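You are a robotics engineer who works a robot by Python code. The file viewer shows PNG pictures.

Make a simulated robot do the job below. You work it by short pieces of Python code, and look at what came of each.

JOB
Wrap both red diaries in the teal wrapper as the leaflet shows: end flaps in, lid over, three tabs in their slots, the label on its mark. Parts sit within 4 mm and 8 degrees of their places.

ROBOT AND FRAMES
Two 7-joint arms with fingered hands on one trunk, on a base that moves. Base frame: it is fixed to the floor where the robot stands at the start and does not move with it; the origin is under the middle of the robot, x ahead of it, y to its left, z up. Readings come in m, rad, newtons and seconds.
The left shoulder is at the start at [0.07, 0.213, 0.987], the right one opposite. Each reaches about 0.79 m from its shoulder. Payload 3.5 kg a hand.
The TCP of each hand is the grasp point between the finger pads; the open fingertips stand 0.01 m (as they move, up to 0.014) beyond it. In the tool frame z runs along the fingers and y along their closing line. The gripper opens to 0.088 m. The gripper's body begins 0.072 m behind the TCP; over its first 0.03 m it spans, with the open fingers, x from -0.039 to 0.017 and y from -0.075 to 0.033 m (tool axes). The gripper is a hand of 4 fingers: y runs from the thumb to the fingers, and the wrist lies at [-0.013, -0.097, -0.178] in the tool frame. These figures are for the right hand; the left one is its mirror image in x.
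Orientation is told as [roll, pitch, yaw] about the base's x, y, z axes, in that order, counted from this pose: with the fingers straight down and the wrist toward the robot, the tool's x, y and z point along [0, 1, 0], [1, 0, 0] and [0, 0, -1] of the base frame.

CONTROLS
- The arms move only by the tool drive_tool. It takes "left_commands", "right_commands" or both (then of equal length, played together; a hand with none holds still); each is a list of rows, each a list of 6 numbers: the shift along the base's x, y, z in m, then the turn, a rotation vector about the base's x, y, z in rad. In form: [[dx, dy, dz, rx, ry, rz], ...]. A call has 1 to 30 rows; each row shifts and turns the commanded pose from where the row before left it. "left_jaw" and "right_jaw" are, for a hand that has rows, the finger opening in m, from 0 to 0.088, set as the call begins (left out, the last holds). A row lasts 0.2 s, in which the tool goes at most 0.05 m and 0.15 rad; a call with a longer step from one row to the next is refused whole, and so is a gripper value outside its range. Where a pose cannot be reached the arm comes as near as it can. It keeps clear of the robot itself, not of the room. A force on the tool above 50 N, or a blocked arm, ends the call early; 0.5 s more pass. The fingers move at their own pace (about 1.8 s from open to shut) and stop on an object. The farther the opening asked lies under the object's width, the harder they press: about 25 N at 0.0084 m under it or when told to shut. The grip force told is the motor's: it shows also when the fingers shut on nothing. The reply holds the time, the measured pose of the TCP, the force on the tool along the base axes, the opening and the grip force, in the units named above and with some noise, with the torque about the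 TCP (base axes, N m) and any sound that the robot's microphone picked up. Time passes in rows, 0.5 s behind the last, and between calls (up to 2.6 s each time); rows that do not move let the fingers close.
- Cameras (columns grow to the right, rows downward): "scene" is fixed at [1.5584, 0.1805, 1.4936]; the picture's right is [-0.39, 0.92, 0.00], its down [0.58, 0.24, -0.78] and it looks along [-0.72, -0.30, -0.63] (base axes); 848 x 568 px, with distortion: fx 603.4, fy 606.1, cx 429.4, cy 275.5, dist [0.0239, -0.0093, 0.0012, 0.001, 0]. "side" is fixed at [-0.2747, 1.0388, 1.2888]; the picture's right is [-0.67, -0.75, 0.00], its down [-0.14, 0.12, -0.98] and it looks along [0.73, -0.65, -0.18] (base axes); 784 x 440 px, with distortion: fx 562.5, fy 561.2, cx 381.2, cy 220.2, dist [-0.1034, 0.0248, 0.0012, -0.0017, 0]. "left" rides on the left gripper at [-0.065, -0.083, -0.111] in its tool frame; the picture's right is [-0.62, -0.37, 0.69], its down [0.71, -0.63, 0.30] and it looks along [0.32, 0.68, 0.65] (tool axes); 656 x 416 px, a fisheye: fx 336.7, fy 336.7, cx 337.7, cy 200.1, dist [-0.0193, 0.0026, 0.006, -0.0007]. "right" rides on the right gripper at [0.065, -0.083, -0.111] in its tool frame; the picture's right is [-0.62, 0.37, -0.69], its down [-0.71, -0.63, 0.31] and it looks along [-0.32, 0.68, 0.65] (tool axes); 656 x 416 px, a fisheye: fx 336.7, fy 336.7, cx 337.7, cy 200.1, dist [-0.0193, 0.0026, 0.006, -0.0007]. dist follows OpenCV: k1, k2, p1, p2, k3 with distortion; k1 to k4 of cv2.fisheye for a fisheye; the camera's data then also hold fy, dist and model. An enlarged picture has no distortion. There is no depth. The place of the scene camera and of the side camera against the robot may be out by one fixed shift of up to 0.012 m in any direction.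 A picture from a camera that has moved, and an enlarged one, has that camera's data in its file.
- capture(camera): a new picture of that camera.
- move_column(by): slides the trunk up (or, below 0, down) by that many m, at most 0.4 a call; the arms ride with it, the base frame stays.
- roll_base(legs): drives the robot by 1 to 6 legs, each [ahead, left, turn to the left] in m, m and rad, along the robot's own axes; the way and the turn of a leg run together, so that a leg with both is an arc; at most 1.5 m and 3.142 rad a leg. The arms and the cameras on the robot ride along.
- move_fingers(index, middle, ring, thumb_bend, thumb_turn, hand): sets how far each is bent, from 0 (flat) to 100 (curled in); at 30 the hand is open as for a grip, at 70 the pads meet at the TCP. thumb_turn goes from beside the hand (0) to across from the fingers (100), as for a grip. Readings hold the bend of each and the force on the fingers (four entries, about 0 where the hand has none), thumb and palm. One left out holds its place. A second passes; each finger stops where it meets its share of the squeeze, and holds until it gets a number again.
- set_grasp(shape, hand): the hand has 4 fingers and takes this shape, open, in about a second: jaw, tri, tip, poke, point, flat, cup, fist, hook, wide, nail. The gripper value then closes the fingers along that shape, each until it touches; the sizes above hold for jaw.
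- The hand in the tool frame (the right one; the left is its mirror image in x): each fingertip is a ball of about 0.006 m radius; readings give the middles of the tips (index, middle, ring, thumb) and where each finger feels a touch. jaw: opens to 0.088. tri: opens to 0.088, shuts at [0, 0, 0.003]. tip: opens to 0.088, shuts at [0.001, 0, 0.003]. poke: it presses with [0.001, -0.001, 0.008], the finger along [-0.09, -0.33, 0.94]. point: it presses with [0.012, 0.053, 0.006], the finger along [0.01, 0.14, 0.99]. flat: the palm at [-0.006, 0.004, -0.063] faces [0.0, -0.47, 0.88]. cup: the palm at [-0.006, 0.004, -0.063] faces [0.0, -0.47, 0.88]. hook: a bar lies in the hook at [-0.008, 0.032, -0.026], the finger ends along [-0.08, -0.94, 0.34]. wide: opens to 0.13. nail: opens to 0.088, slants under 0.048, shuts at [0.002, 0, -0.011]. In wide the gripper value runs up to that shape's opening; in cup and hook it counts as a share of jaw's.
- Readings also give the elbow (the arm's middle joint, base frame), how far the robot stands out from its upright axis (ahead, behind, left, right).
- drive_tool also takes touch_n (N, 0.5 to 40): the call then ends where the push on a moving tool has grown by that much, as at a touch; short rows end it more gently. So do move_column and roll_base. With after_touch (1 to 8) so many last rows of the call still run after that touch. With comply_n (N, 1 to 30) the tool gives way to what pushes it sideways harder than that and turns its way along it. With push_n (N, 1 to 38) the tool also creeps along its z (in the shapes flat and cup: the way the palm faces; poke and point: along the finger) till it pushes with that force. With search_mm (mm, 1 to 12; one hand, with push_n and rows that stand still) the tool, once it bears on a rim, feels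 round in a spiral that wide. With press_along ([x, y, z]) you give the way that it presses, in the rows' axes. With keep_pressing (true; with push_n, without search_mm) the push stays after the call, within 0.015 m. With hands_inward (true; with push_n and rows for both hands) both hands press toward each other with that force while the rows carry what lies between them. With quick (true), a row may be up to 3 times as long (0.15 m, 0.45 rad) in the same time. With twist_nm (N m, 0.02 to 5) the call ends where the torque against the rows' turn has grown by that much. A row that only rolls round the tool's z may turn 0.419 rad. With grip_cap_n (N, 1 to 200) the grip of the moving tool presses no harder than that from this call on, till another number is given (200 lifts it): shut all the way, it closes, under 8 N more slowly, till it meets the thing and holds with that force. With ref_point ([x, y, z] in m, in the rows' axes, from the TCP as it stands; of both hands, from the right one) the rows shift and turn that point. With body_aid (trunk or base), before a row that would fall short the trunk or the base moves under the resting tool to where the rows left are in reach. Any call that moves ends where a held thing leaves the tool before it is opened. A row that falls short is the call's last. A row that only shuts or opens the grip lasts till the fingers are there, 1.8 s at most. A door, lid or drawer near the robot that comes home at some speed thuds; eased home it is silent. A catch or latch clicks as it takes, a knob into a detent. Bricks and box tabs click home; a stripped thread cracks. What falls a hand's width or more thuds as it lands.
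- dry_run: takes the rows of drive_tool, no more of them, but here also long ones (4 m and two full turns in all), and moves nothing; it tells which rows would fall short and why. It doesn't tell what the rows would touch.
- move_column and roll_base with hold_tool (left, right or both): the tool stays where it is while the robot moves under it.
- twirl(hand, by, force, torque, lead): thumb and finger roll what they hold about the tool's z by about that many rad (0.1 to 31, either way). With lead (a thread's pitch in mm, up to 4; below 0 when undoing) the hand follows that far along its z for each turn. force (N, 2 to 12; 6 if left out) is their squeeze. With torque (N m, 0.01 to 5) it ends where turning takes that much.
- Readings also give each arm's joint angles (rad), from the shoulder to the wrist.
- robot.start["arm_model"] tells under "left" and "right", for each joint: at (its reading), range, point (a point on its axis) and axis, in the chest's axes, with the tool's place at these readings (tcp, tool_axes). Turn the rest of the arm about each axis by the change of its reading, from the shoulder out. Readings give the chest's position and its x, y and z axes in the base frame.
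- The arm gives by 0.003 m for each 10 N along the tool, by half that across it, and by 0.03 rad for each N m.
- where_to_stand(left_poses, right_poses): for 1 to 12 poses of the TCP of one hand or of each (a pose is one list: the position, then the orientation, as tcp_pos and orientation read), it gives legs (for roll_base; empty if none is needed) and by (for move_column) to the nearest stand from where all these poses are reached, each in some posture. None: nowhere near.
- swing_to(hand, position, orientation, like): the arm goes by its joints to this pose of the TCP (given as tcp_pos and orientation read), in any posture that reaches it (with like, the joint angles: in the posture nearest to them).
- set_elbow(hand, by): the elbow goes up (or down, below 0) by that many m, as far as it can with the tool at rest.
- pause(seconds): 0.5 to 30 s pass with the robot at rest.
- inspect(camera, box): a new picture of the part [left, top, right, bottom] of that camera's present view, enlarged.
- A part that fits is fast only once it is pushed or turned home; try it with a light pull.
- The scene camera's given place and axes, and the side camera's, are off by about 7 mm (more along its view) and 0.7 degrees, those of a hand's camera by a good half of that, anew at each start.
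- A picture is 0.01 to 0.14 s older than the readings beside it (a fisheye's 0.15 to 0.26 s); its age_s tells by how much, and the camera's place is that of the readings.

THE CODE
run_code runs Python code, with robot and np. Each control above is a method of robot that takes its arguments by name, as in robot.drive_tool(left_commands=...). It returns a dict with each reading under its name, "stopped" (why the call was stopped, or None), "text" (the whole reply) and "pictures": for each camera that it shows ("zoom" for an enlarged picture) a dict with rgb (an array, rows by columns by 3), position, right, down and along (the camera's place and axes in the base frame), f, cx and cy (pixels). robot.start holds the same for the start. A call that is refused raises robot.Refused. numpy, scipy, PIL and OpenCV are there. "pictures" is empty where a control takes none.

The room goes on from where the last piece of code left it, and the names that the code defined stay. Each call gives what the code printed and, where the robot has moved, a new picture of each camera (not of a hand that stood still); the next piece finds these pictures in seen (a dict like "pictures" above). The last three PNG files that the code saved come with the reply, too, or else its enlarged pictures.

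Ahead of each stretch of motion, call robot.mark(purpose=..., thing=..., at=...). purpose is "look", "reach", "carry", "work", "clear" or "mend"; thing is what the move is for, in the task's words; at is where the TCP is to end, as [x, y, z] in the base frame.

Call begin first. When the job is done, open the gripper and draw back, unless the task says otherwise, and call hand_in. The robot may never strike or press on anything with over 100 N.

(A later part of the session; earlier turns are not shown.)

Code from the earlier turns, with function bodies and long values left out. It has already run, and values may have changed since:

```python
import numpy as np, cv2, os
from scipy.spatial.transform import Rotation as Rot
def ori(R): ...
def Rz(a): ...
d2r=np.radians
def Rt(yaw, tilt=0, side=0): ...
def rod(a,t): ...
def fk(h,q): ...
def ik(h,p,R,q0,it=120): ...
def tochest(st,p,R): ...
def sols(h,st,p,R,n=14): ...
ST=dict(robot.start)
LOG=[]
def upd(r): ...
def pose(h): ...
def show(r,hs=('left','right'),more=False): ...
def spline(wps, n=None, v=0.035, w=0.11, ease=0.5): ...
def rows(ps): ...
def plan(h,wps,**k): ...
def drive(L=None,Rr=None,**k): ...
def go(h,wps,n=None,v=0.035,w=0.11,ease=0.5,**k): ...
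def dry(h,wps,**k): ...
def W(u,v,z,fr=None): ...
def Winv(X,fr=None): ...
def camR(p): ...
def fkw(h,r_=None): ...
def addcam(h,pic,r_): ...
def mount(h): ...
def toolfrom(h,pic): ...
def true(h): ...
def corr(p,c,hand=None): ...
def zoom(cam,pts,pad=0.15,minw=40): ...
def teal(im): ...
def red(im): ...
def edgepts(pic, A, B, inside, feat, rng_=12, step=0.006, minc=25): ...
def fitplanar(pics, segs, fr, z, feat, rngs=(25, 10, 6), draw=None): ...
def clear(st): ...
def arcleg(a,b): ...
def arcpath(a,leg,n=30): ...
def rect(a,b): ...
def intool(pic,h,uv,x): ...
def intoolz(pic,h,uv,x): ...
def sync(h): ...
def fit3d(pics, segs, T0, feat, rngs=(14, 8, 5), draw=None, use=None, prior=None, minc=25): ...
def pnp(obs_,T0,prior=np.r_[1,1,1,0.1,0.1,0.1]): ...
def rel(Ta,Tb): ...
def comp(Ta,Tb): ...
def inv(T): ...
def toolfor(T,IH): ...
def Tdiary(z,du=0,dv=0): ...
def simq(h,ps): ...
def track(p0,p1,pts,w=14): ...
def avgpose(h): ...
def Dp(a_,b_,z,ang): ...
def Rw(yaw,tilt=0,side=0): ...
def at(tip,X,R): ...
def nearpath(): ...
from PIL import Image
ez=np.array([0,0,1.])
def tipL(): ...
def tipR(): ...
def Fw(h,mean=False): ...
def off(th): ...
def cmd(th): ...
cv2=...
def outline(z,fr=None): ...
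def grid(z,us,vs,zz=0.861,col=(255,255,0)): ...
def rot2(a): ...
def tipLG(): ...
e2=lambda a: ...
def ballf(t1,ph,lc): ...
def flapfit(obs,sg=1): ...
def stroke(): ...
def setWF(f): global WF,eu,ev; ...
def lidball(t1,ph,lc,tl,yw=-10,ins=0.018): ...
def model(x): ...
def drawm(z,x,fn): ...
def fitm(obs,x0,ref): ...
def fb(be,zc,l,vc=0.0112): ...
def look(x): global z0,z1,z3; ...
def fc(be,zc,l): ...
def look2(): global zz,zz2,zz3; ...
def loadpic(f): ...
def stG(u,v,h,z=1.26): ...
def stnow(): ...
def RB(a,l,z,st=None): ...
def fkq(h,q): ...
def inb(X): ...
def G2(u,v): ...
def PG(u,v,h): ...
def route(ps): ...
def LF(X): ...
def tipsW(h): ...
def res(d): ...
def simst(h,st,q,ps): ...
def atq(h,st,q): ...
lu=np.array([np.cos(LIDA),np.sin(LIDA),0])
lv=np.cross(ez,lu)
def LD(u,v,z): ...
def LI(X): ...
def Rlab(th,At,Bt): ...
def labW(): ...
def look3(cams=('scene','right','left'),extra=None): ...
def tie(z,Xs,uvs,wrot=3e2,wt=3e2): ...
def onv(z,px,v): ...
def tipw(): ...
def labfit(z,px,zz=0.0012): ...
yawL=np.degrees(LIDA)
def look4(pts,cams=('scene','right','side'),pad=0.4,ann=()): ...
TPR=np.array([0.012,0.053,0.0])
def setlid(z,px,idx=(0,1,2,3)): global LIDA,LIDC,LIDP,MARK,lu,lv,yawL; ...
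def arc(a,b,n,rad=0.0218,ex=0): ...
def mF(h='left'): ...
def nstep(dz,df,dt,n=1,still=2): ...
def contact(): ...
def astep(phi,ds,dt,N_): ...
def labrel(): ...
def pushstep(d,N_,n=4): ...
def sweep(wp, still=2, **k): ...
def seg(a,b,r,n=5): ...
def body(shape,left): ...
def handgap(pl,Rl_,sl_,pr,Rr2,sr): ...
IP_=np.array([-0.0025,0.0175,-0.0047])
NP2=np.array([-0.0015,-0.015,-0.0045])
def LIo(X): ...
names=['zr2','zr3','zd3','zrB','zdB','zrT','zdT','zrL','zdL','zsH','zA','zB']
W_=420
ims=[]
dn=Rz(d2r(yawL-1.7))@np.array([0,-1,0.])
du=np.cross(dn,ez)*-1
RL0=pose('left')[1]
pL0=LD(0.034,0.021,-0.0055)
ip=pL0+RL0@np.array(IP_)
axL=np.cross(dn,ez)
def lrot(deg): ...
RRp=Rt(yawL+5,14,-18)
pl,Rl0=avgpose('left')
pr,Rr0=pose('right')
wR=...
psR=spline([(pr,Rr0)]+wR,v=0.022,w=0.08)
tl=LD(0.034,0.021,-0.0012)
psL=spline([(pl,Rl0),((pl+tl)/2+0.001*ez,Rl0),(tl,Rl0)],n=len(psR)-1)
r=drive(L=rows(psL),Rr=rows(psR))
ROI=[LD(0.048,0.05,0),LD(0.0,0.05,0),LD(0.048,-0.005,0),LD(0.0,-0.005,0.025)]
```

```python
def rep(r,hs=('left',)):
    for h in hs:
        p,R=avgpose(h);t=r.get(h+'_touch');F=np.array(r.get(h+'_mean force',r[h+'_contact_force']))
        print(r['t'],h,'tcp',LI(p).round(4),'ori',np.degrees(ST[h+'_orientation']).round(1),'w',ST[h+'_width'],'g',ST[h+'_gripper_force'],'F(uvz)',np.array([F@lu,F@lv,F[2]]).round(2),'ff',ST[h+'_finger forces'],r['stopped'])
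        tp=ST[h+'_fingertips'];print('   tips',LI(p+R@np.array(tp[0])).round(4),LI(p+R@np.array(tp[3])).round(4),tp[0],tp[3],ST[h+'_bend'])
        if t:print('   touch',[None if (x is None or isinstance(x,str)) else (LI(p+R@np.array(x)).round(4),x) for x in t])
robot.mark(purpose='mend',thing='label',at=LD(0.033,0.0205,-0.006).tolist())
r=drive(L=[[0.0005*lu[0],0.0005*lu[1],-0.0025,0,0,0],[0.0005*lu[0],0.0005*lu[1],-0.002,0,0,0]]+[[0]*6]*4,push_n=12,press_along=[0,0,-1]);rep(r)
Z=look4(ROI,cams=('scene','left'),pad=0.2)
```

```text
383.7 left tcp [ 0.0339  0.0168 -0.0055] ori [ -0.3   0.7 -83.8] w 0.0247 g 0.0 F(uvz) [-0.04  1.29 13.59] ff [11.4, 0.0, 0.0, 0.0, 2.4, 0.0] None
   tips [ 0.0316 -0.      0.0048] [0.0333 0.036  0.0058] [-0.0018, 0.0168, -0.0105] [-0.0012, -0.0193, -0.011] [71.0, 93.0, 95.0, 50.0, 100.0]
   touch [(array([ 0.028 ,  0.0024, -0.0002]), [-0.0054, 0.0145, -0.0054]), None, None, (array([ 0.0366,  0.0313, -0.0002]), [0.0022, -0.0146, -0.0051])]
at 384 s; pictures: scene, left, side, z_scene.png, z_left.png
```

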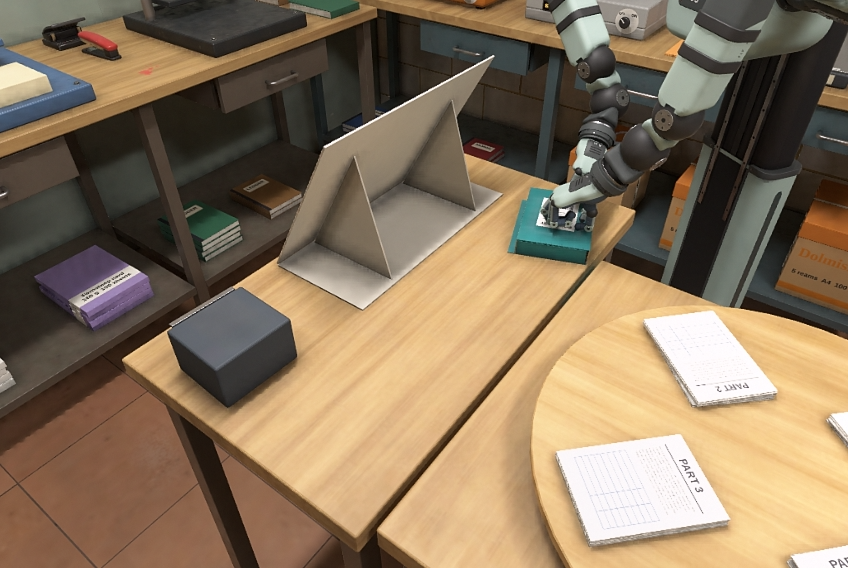

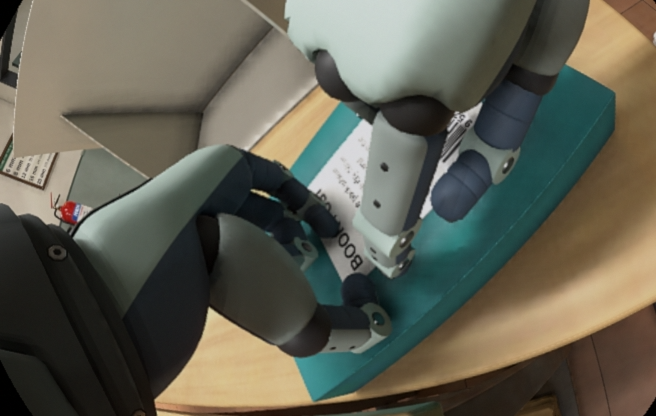

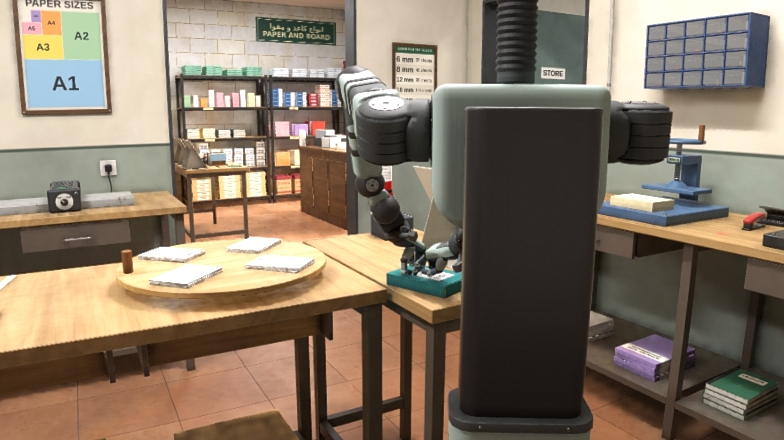

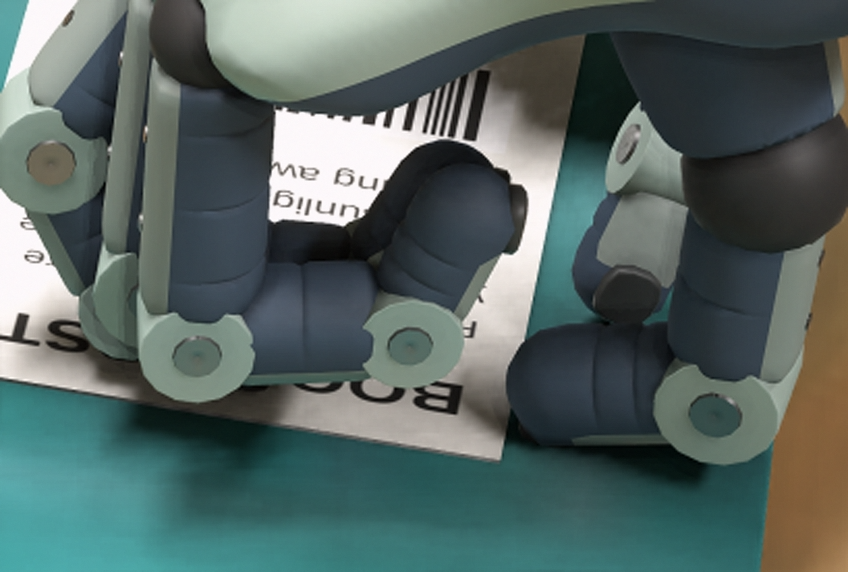

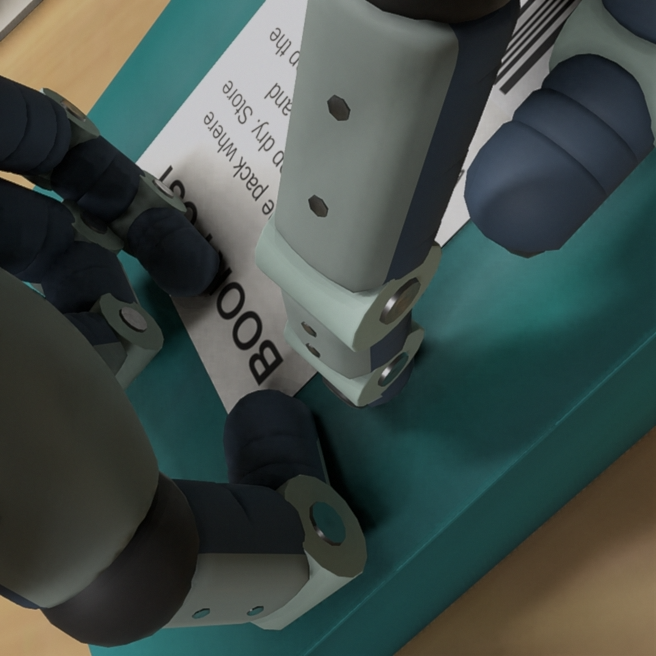

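```python
def lrows(degs,piv,shifts=None):
    # cumulative turns (deg) of the left hand about the tool point piv; shifts: cumulative (u,v,z) in mm
    R0=pose('left')[1];ps=[(np.zeros(3),R0)];piv=np.array(piv)
    for i,d in enumerate(degs):
        R=Rot.from_rotvec(axL*d2r(d)).as_matrix()@R0;s=np.zeros(3) if shifts is None else 1e-3*(shifts[i][0]*du-shifts[i][1]*dn+shifts[i][2]*ez)
        ps.append((s-(R-R0)@piv,R))
    return rows(ps)
IPc=[-0.002,0.0145,-0.0054]
r=drive(L=lrows([1.5],IPc));rep(r)
r=drive(L=[[0]*6]*3,left_jaw=0.0,grip_cap_n=7);rep(r)
Z=look4(ROI,cams=('scene','left'),pad=0.2)
```

```text
384.6 left tcp [ 0.0335  0.0183 -0.0054] ori [ -0.2  -0.6 -83.9] w 0.0248 g 0.1 F(uvz) [-1.03  3.48 14.9 ] ff [14.1, 0.0, 0.1, 0.1, 1.0, 0.0] None
   tips [0.0313 0.0015 0.0054] [0.033  0.0377 0.0054] [-0.0017, 0.017, -0.0106] [-0.0012, -0.0193, -0.011] [71.0, 93.0, 95.0, 50.0, 100.0]
   touch [(array([ 0.0277,  0.0052, -0.0006]), [-0.0054, 0.0133, -0.0046]), None, None, (array([ 0.0342,  0.0369, -0.0009]), [0.0001, -0.0186, -0.0047])]
385.9 left tcp [ 0.0339  0.0166 -0.0055] ori [ -0.1  -0.6 -83.8] w 0.0183 g 1.2 F(uvz) [-0.15  0.44 13.63] ff [8.9, 0.0, 0.0, 0.0, 5.7, 0.0] None
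   tips [0.031  0.0068 0.0054] [0.0322 0.0354 0.0065] [-0.0026, 0.0099, -0.0108] [-0.0023, -0.0187, -0.0121] [74.0, 93.0, 95.0, 50.0, 100.0]
   touch [(array([0.0281, 0.0043, 0.0003]), [-0.0054, 0.0125, -0.0057]), None, None, (array([ 0.035 ,  0.0334, -0.0008]), [0.0006, -0.0168, -0.0048])]
at 386 s; pictures: scene, left, side, z_scene.png, z_left.png
```

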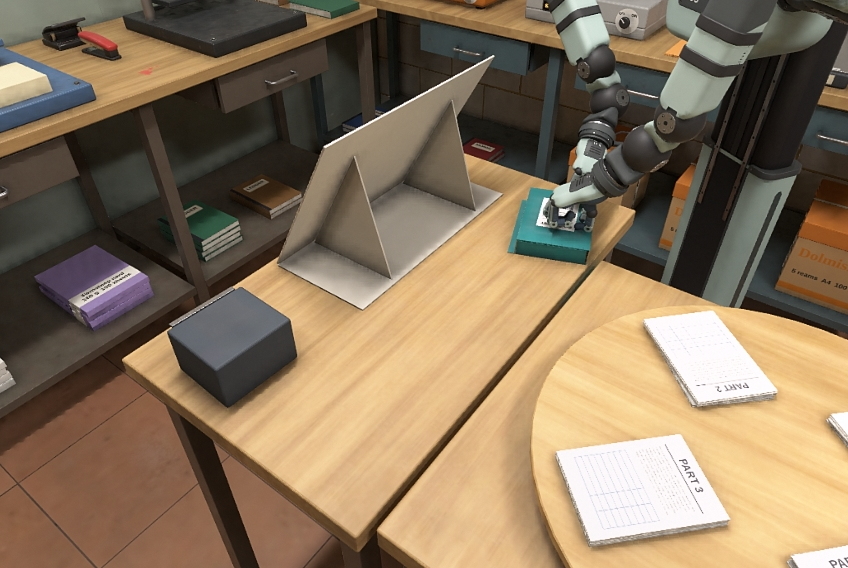

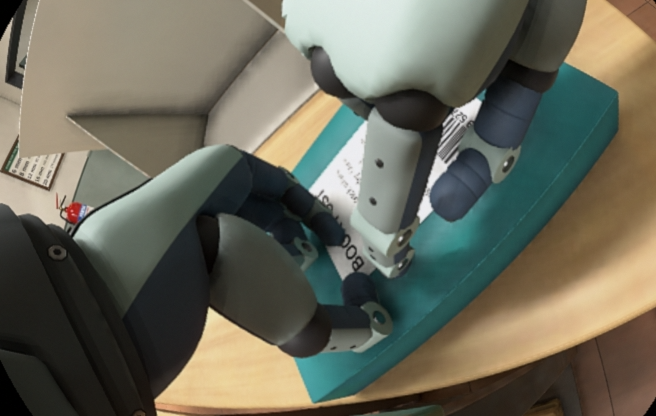

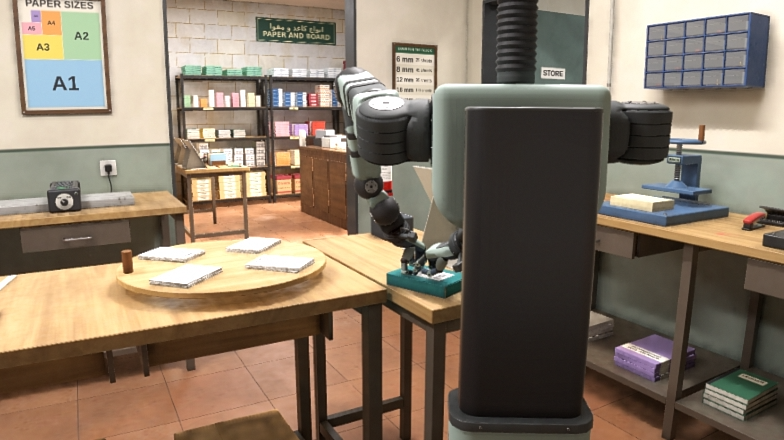

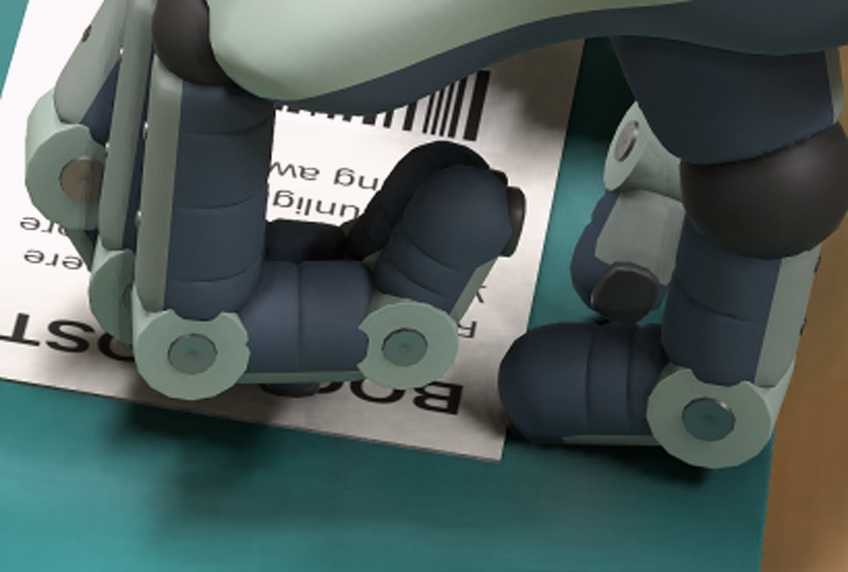

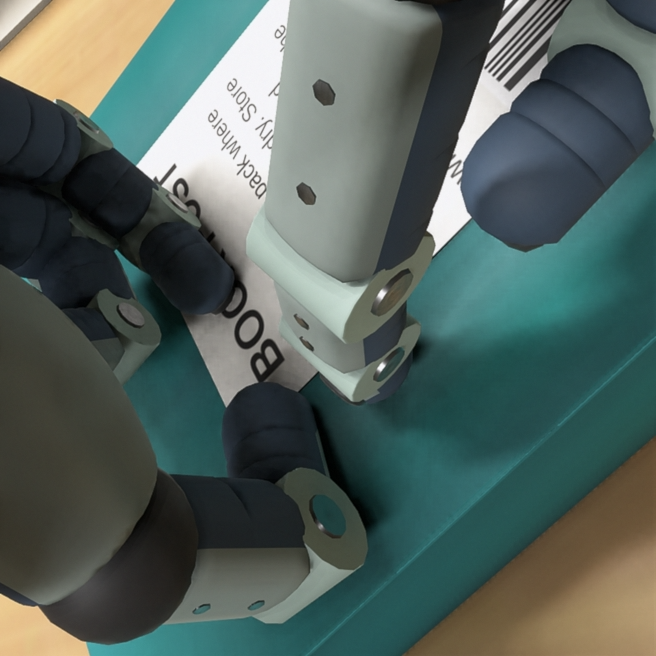

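```python
Z=look4(ROI,cams=('scene','left'),pad=0.2)
c=robot.capture(camera='left');print(c['text'],[k for k in c if k!='pictures'])
for i in range(142,167):
    r=LOG[i];print(i,r['t'],r.get('left_mean force'),r['left_finger forces'],r['left_fingertips'][0],r['left_fingertips'][3],r['left_bend'],r.get('left_touch'))
```

```text
taken ['stopped', 'text', 'taken']
142 338.4 None [0.0, 0.1, 0.0, 0.0, 0.1, 0.0] [-0.0027, 0.0182, -0.0098] [-0.0009, -0.0206, -0.0101] [70.0, 93.0, 95.0, 48.0, 100.0] None
143 339.9 [0.1, 0.01, 0.3] [0.1, 0.0, 0.0, 0.0, 0.1, 0.0] [-0.0025, 0.0175, -0.0106] [-0.001, -0.0178, -0.0113] [71.0, 93.0, 95.0, 50.0, 100.0] None
144 341.0 None [0.0, 0.0, 0.1, 0.0, 0.0, 0.0] [-0.0025, 0.0175, -0.0106] [-0.001, -0.0178, -0.0113] [71.0, 93.0, 95.0, 50.0, 100.0] None
145 343.5 [0.5, 2.66, 3.67] [0.0, 0.1, 0.1, 0.1, 4.7, 0.0] [-0.0025, 0.0175, -0.0106] [-0.0022, -0.019, -0.0111] [71.0, 93.0, 95.0, 50.0, 100.0] [None, None, None, [0.0008, -0.0167, -0.0053]]
146 345.4 [-0.67, 4.33, -0.94] [0.1, 0.0, 0.0, 0.0, 4.8, 0.0] [-0.0025, 0.0175, -0.0106] [-0.0016, -0.0185, -0.0116] [71.0, 93.0, 95.0, 50.0, 100.0] [None, None, None, [0.0017, -0.0141, -0.0048]]
147 347.0 [-0.04, -0.11, 0.03] [0.0, 0.0, 0.1, 0.0, 0.0, 0.0] [-0.0025, 0.0175, -0.0106] [-0.0026, -0.0169, -0.0105] [71.0, 93.0, 95.0, 50.0, 100.0] None
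148 348.1 None [0.1, 0.1, 0.0, 0.0, 0.0, 0.0] [-0.0025, 0.0175, -0.0106] [-0.0026, -0.0169, -0.0105] [71.0, 93.0, 95.0, 50.0, 100.0] None
149 350.1 [-1.07, 3.07, 4.13] [0.0, 0.1, 0.0, 0.0, 5.9, 0.1] [-0.0025, 0.0175, -0.0106] [-0.0021, -0.0186, -0.0109] [71.0, 93.0, 95.0, 50.0, 100.0] [None, None, None, [0.0005, -0.0163, -0.0054]]
150 351.4 [0.2, 0.28, 0.17] [0.0, 0.1, 0.1, 0.0, 0.0, 0.0] [-0.0025, 0.0175, -0.0106] [-0.0023, -0.017, -0.011] [71.0, 93.0, 95.0, 50.0, 100.0] None
151 352.2 [-0.07, 0.14, -0.03] [0.1, 0.0, 0.1, 0.0, 0.0, 0.1] [-0.0025, 0.0175, -0.0106] [-0.0022, -0.0181, -0.0106] [71.0, 93.0, 95.0, 50.0, 100.0] None
152 353.8 None [0.1, 0.0, 0.0, 0.1, 0.0, 0.0] [-0.0025, 0.0175, -0.0106] [-0.0022, -0.0181, -0.0106] [71.0, 93.0, 95.0, 50.0, 100.0] None
153 355.1 [0.2, 0.2, -0.19] [0.0, 0.0, 0.0, 0.1, 0.0, 0.0] [-0.0034, -0.0077, -0.0264] [-0.0022, -0.0181, -0.0106] [86.0, 93.0, 95.0, 50.0, 100.0] None
154 356.0 None [0.1, 0.1, 0.0, 0.1, 1.0, 0.0] [-0.004, -0.0138, -0.0321] [-0.0017, -0.0173, -0.012] [90.0, 93.0, 95.0, 50.0, 100.0] [None, None, None, [-0.0002, -0.0132, -0.0044]]
155 358.3 [-1.05, 7.45, 5.09] [0.0, 0.1, 0.0, 0.1, 11.5, 0.0] [-0.004, -0.0138, -0.0321] [-0.0017, -0.0196, -0.0107] [90.0, 93.0, 95.0, 50.0, 100.0] [None, None, None, [0.0005, -0.0161, -0.0034]]
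156 359.4 [-0.01, 4.49, -0.7] [0.0, 0.0, 0.0, 0.1, 4.0, 0.0] [-0.004, -0.0138, -0.0321] [-0.0019, -0.0201, -0.0105] [90.0, 93.0, 95.0, 50.0, 100.0] [None, None, None, [0.0004, -0.0161, -0.0033]]
157 360.4 [-0.34, 8.07, 2.02] [0.0, 0.0, 0.0, 0.1, 8.1, 0.0] [-0.004, -0.0138, -0.0321] [-0.0019, -0.0216, -0.0092] [90.0, 93.0, 95.0, 50.0, 100.0] [None, None, None, [0.0009, -0.017, -0.0016]]
158 361.6 [-1.19, 7.92, 3.37] [0.0, 0.0, 0.0, 0.0, 8.4, 0.1] [-0.004, -0.0138, -0.0321] [-0.0017, -0.0198, -0.0093] [90.0, 93.0, 95.0, 50.0, 100.0] [None, None, None, [0.0012, -0.0169, -0.0021]]
159 363.0 [0.43, 0.24, -0.01] [0.0, 0.1, 0.0, 0.0, 0.0, 0.0] [-0.004, -0.0138, -0.0321] [-0.0023, -0.0181, -0.0104] [90.0, 93.0, 95.0, 50.0, 100.0] None
160 364.1 [-0.2, -0.02, -0.03] [0.1, 0.1, 0.1, 0.0, 0.0, 0.0] [-0.0028, -0.0143, -0.0314] [-0.0023, -0.0181, -0.0104] [90.0, 93.0, 95.0, 50.0, 100.0] None
161 365.3 None [0.0, 0.0, 0.0, 0.1, 0.0, 0.0] [-0.0028, -0.0143, -0.0314] [-0.0023, -0.0181, -0.0104] [90.0, 93.0, 95.0, 50.0, 100.0] None
162 366.0 [0.17, 0.61, 1.01] [0.0, 0.0, 0.0, 0.1, 1.8, 0.0] [-0.0042, -0.0138, -0.0321] [-0.0016, -0.0175, -0.012] [90.0, 93.0, 95.0, 50.0, 100.0] [None, None, None, [0.0014, -0.0132, -0.0049]]
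163 367.6 [0.28, 5.69, 5.51] [0.1, 0.1, 0.0, 0.0, 9.0, 0.1] [-0.0029, -0.0145, -0.0329] [-0.0009, -0.0191, -0.0105] [90.0, 93.0, 95.0, 50.0, 100.0] [None, None, None, [0.0015, -0.0142, -0.005]]
164 369.0 [-0.5, 9.48, 6.98] [0.0, 0.1, 0.0, 0.0, 14.8, 0.1] [-0.0029, -0.0145, -0.0329] [-0.0022, -0.02, -0.0106] [90.0, 93.0, 95.0, 50.0, 100.0] [None, None, None, [0.0014, -0.0157, -0.0041]]
165 370.5 [-1.1, 12.34, 7.81] [0.0, 0.0, 0.0, 0.0, 18.2, 0.0] [-0.0032, -0.014, -0.0322] [-0.0024, -0.021, -0.01] [90.0, 93.0, 95.0, 50.0, 100.0] [None, None, None, [0.0012, -0.0174, -0.0023]]
166 372.6 [0.56, 0.01, 0.08] [0.0, 0.1, 0.1, 0.1, 0.0, 0.0] [-0.0029, -0.0149, -0.0322] [-0.0021, -0.0181, -0.0103] [90.0, 93.0, 95.0, 50.0, 100.0] None
at 386 s; pictures: z_scene.png, z_left.png
```

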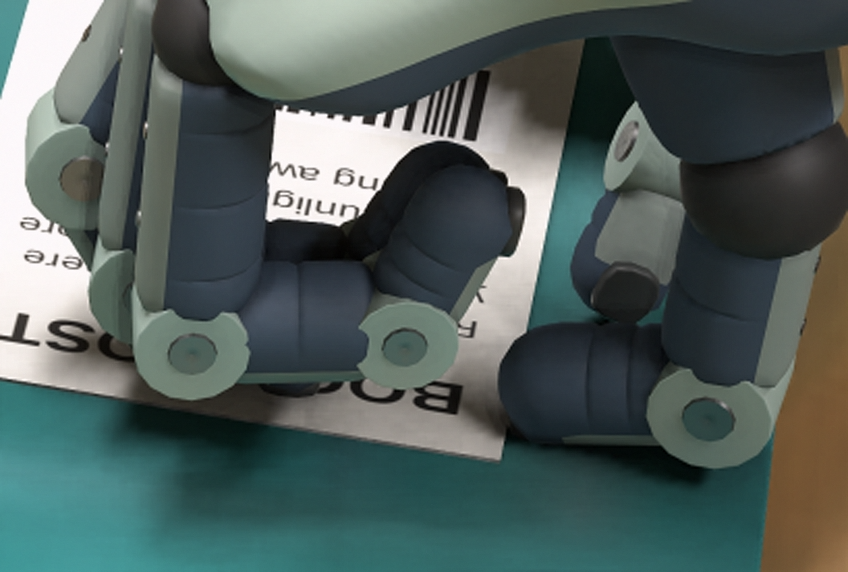

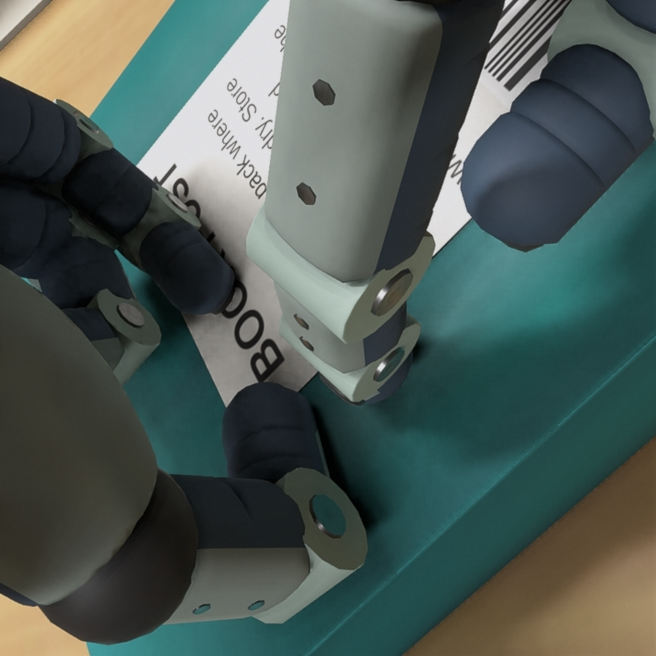

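```python
robot.mark(purpose='mend',thing='label',at=pose('right')[0].tolist())
r=upd(robot.move_fingers(index=88,hand='left'));rep(r)
pr,Rr0=avgpose('right')
RRa=Rt(yawL+5,23,-16)
tgt=at(TPR,LD(0.0145,0.042,0.0105),RRa)
B=body('point',False);Wb=tgt[0]+B[:,:3]@RRa.T;lowz=Wb[:,2]-B[:,3]-0.8922
for i in np.argsort(lowz)[:6]:print(B[i].round(3),LI(Wb[i]).round(4),lowz[i].round(4))
print('cam',LI(tgt[0]+RRa@np.array([.065,-.083,-.111])).round(3),handgap(*pose('left'),'nail',*tgt,'point'))
print(simq('right',spline([(pr,Rr0),tgt],n=5))[-1][:2])
```

```text
387.2 left tcp [ 0.034   0.0179 -0.006 ] ori [ -0.1  -0.2 -83.8] w 0.0133 g 6.2 F(uvz) [ 0.54 -0.54 12.81] ff [7.0, 0.0, 0.0, 0.0, 6.6, 0.0] None
   tips [0.0309 0.0082 0.0067] [0.0322 0.0367 0.006 ] [-0.0028, 0.0098, -0.0127] [-0.0023, -0.0187, -0.0121] [74.0, 93.0, 95.0, 50.0, 100.0]
   touch [(array([ 0.0273,  0.0057, -0.0003]), [-0.0064, 0.0124, -0.0057]), None, None, (array([ 0.0339,  0.034 , -0.0004]), [-0.0006, -0.0161, -0.0057])]
[ 0.015  0.008 -0.02   0.01 ] [-0.0347  0.0461  0.0099] -0.0001
[ 0.015  0.008 -0.02   0.007] [-0.0347  0.0461  0.0099] 0.0029
[ 0.013 -0.001 -0.028  0.01 ] [-0.0464  0.0455  0.0132] 0.0032
[0.012 0.053 0.    0.006] [0.0145 0.042  0.0105] 0.004
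[ 0.012 -0.011 -0.035  0.01 ] [-0.0581  0.0448  0.0166] 0.0066
[ 0.015  0.017 -0.021  0.007] [-0.0268  0.0471  0.0143] 0.0073
cam [-0.153  0.109  0.042] (np.float64(0.008), [-0.001, -0.026, -0.012], [0.012, 0.053, 0.0], np.float64(0.02), [-0.003, -0.036, -0.055], [0.012, 0.048, -0.014])
(array([ 1.64674345, -0.18771377,  0.47996506,  1.80266833, -0.38424392,
        0.98439477, -1.30006099]), np.float64(2.241246214966025e-05))
at 387 s; pictures: scene, left, side
```

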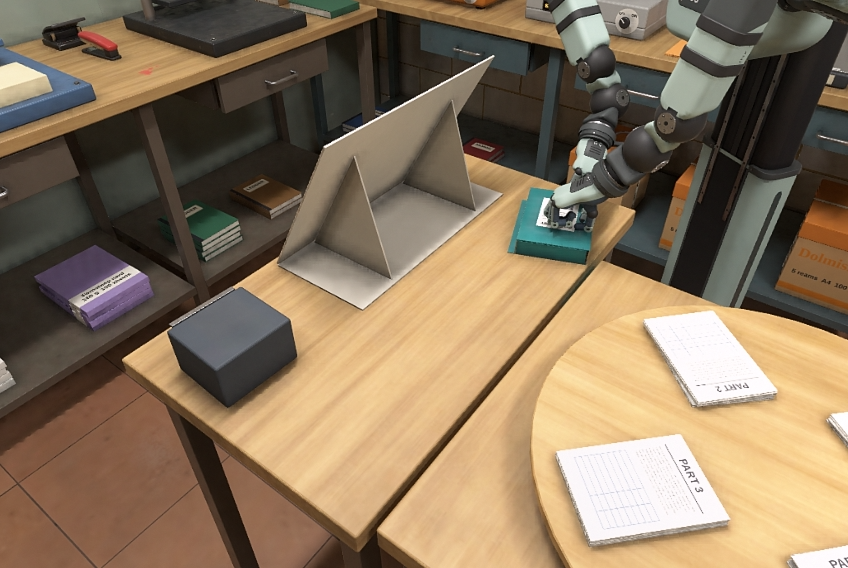

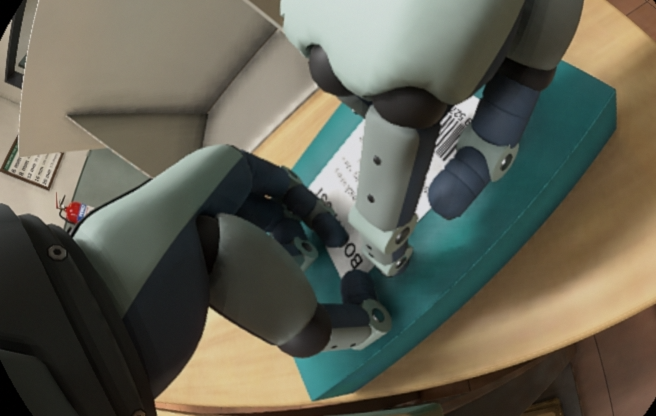

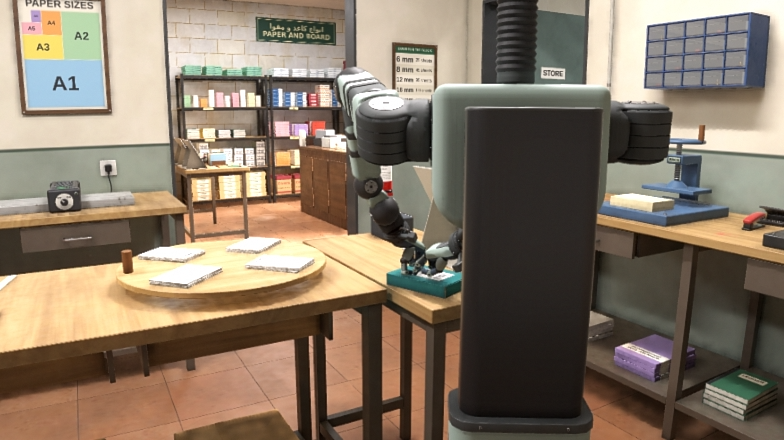

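```python
RRa=Rt(yawL+5,25,-16)
tgt=at(TPR,LD(0.0145,0.042,0.012),RRa)
psR=spline([(pr,Rr0),tgt],n=4)
r=drive(L=lrows([0,0,-1.5,-3.0],[0,-0.0155,-0.005],[(0,0,0),(0,0,0.5),(0,0,1.5),(0,0,2.5)]),Rr=rows(psR),grip_cap_n=200);rep(r,('left','right'))
r=drive(Rr=[[0,0,-0.001,0,0,0]]*2+[[0]*6]*4,push_n=16,press_along=[0,0,-1]);rep(r,('left','right'))
ROI2=[LD(0.048,0.06,0),LD(-0.05,0.06,0),LD(0.048,-0.005,0),LD(0.0,-0.005,0.025)]
Z=look4(ROI2,cams=('scene','right','left'),pad=0.1)
```

```text
388.6 left tcp [ 0.034   0.0175 -0.006 ] ori [ -0.2   2.4 -83.7] w 0.0146 g 4.9 F(uvz) [ 0.6 -1.5  9. ] ff [8.7, 0.0, 0.1, 0.0, 0.9, 0.0] None
   tips [0.0315 0.0087 0.0061] [0.0329 0.0369 0.0055] [-0.0023, 0.0083, -0.0124] [-0.0016, -0.0199, -0.0106] [74.0, 93.0, 95.0, 50.0, 100.0]
   touch [(array([ 0.0271,  0.0053, -0.0007]), [-0.0066, 0.0121, -0.0058]), None, None, (array([ 0.0355,  0.0319, -0.0005]), [0.0011, -0.0147, -0.0049])]
388.6 right tcp [-0.0333  0.0265 -0.0082] ori [-16.  -24.9  13.2] w 0.0804 g 0.0 F(uvz) [ 0.38 -0.86  0.2 ] ff [0.0, 0.0, 0.0, 0.0, 0.1, 0.0] None
   tips [0.0136 0.0414 0.0113] [-0.0193  0.0487  0.0181] [0.0109, 0.0518, -0.0004] [0.0153, 0.0256, -0.0222] [30.0, 100.0, 100.0, 99.0, 87.0]
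390.3 left tcp [ 0.0335  0.0181 -0.0069] ori [  0.1   2.5 -83.5] w 0.0117 g 3.7 F(uvz) [ 2.17 -1.91  8.04] ff [7.6, 0.0, 0.1, 0.0, 0.3, 0.0] None
   tips [0.031  0.0093 0.0051] [0.0316 0.0361 0.0057] [-0.0023, 0.0083, -0.0124] [-0.0024, -0.0185, -0.0118] [75.0, 93.0, 95.0, 50.0, 100.0]
   touch [(array([0.0272, 0.0054, 0.0003]), [-0.006, 0.0125, -0.0078]), None, None, (array([ 0.0337,  0.0312, -0.0019]), [-0.0002, -0.0133, -0.0045])]
390.3 right tcp [-0.0345  0.0269 -0.0176] ori [-15.4 -26.   12.9] w 0.0 g 0.1 F(uvz) [-5.07 -0.34 14.56] ff [2.7, 0.0, 0.0, 0.0, 14.9, 0.0] None
   tips [0.0137 0.0426 0.0036] [-0.0201  0.049   0.015 ] [0.0118, 0.0536, -0.0008] [0.0143, 0.0287, -0.027] [29.0, 100.0, 100.0, 100.0, 88.0]
   touch [(array([ 0.0132,  0.0428, -0.0008]), [0.0131, 0.0513, 0.0028]), None, None, (array([-0.0359,  0.0463, -0.001 ]), [0.0149, 0.0074, -0.0195])]
at 390 s; pictures: scene, right, side, z_scene.png, z_right.png, z_left.png
```

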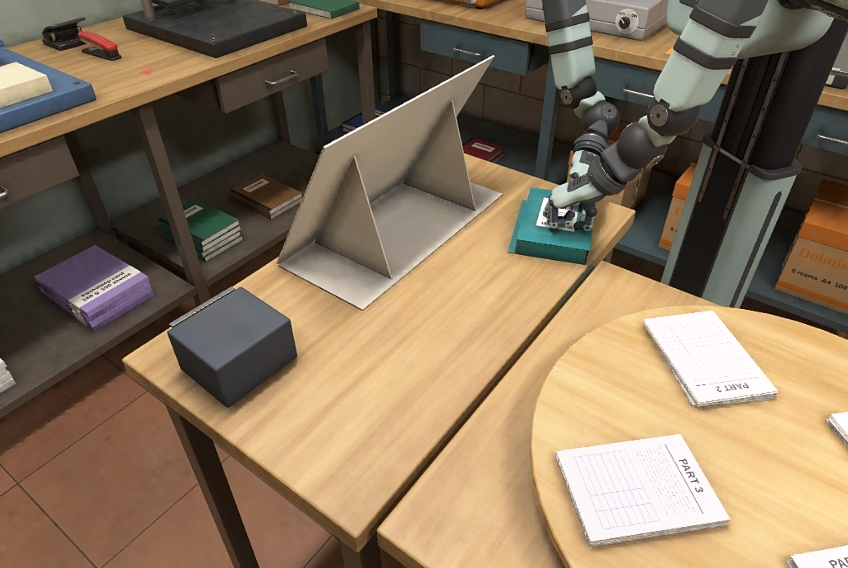

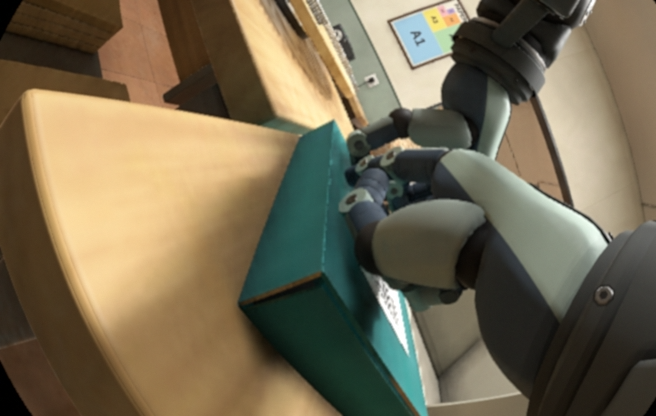

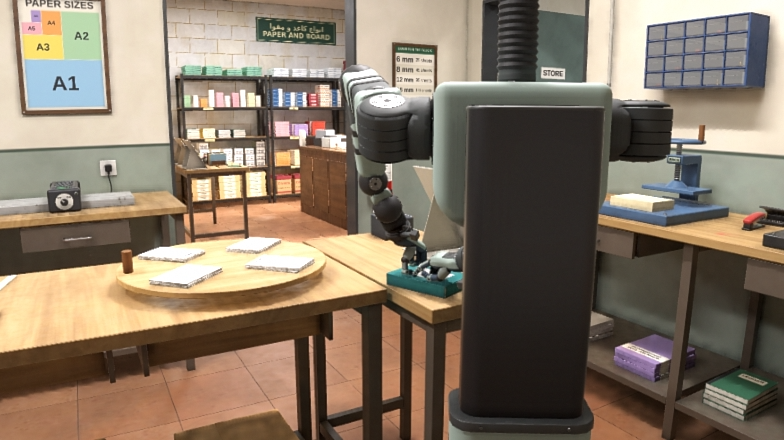

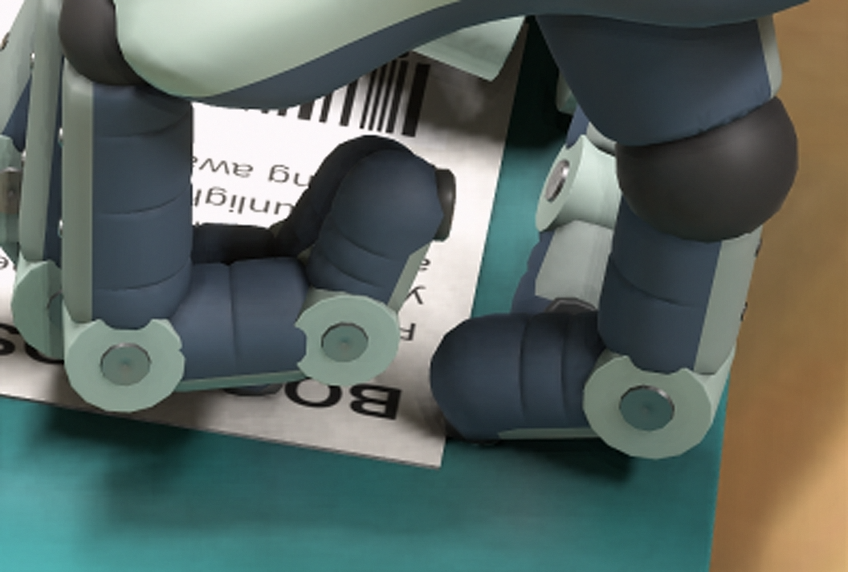

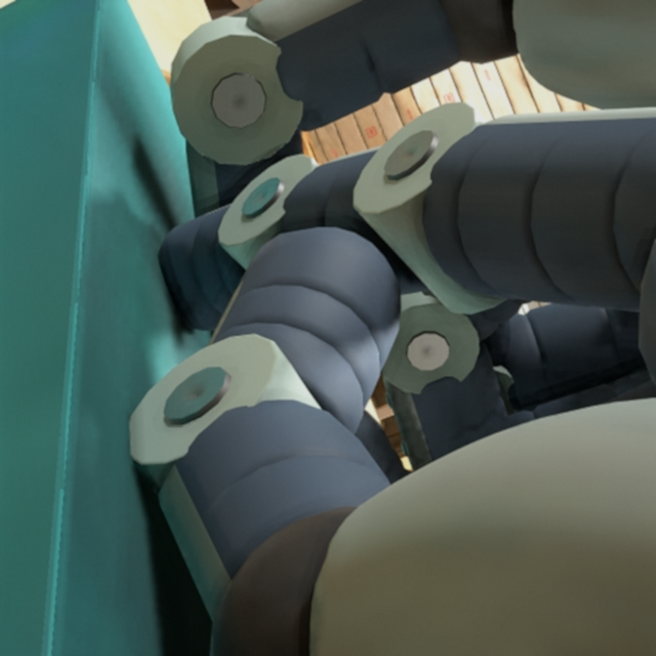

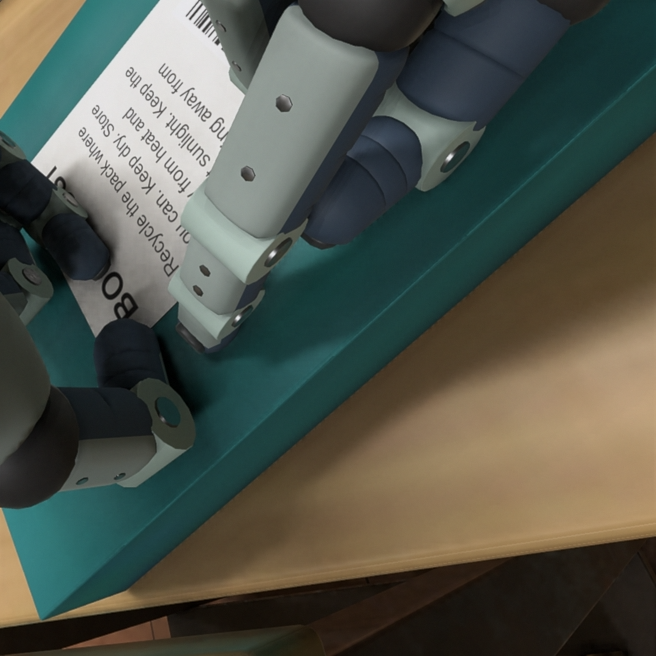

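```python
KN=np.array([0.0149,0.0074,-0.0195])
def rrows(steps):
    # cumulative (yaw deg, pitch-up deg, du mm, dv mm, dz mm) of the right hand about its thumb knuckle
    R0=pose('right')[1];ps=[(np.zeros(3),R0)];f=R0@(np.array(TPR)-KN);f[2]=0;f/=np.linalg.norm(f);a=np.cross(f,ez)
    for y_,t_,a_,b_,c_ in steps:
        R=Rz(d2r(y_))@Rot.from_rotvec(a*d2r(t_)).as_matrix()@R0
        ps.append((1e-3*(a_*lu+b_*lv+c_*ez)-(R-R0)@KN,R))
    return rows(ps)
r=upd(robot.move_fingers(index=88,hand='left'));rep(r)
r=drive(Rr=rrows([(0,1.7,-0.8,0,0),(0,3.4,-1.6,0,0)])+[[0]*6]*3,push_n=18,press_along=[0,0,-1]);rep(r,('left','right'))
Z=look4(ROI2,cams=('scene','right','left'),pad=0.1)
```

```text
391.6 left tcp [ 0.0334  0.0194 -0.0082] ori [  0.1   2.9 -83.6] w 0.0 g 2.5 F(uvz) [ 0.23 -0.63  5.51] ff [0.0, 0.0, 0.0, 0.1, 4.3, 0.0] None
   tips [0.0286 0.0217 0.0091] [0.0327 0.0356 0.0061] [-0.0048, -0.003, -0.0171] [-0.0011, -0.0169, -0.0134] [80.0, 93.0, 95.0, 50.0, 100.0]
   touch [None, None, None, (array([0.0351, 0.0304, 0.    ]), [0.0014, -0.0114, -0.0076])]
392.8 left tcp [ 0.0331  0.0199 -0.0084] ori [  0.    2.9 -83.6] w 0.0 g 2.6 F(uvz) [-1.16  0.08  4.82] ff [0.0, 0.0, 0.0, 0.1, 5.1, 0.0] None
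   tips [0.0284 0.0222 0.0088] [0.0312 0.035  0.0058] [-0.0048, -0.003, -0.0171] [-0.0023, -0.0157, -0.0134] [80.0, 93.0, 95.0, 50.0, 100.0]
   touch [None, None, None, (array([ 0.0342,  0.0319, -0.0003]), [0.0008, -0.0124, -0.0075])]
392.8 right tcp [-0.032   0.027  -0.0148] ori [-15.8 -28.9  12.6] w 0.0805 g 0.0 F(uvz) [ 2.07  0.33 19.09] ff [0.0, 0.0, 0.1, 0.1, 17.0, 0.0] None
   tips [0.0136 0.0419 0.0078] [-0.0195  0.0494  0.0152] [0.0116, 0.0518, -0.0002] [0.0153, 0.0271, -0.0243] [30.0, 100.0, 100.0, 98.0, 87.0]
   touch [None, None, None, (array([-0.0356,  0.0466, -0.001 ]), [0.0156, 0.005, -0.0179])]
at 393 s; pictures: scene, right, left, side, z_scene.png, z_right.png, z_left.png
```

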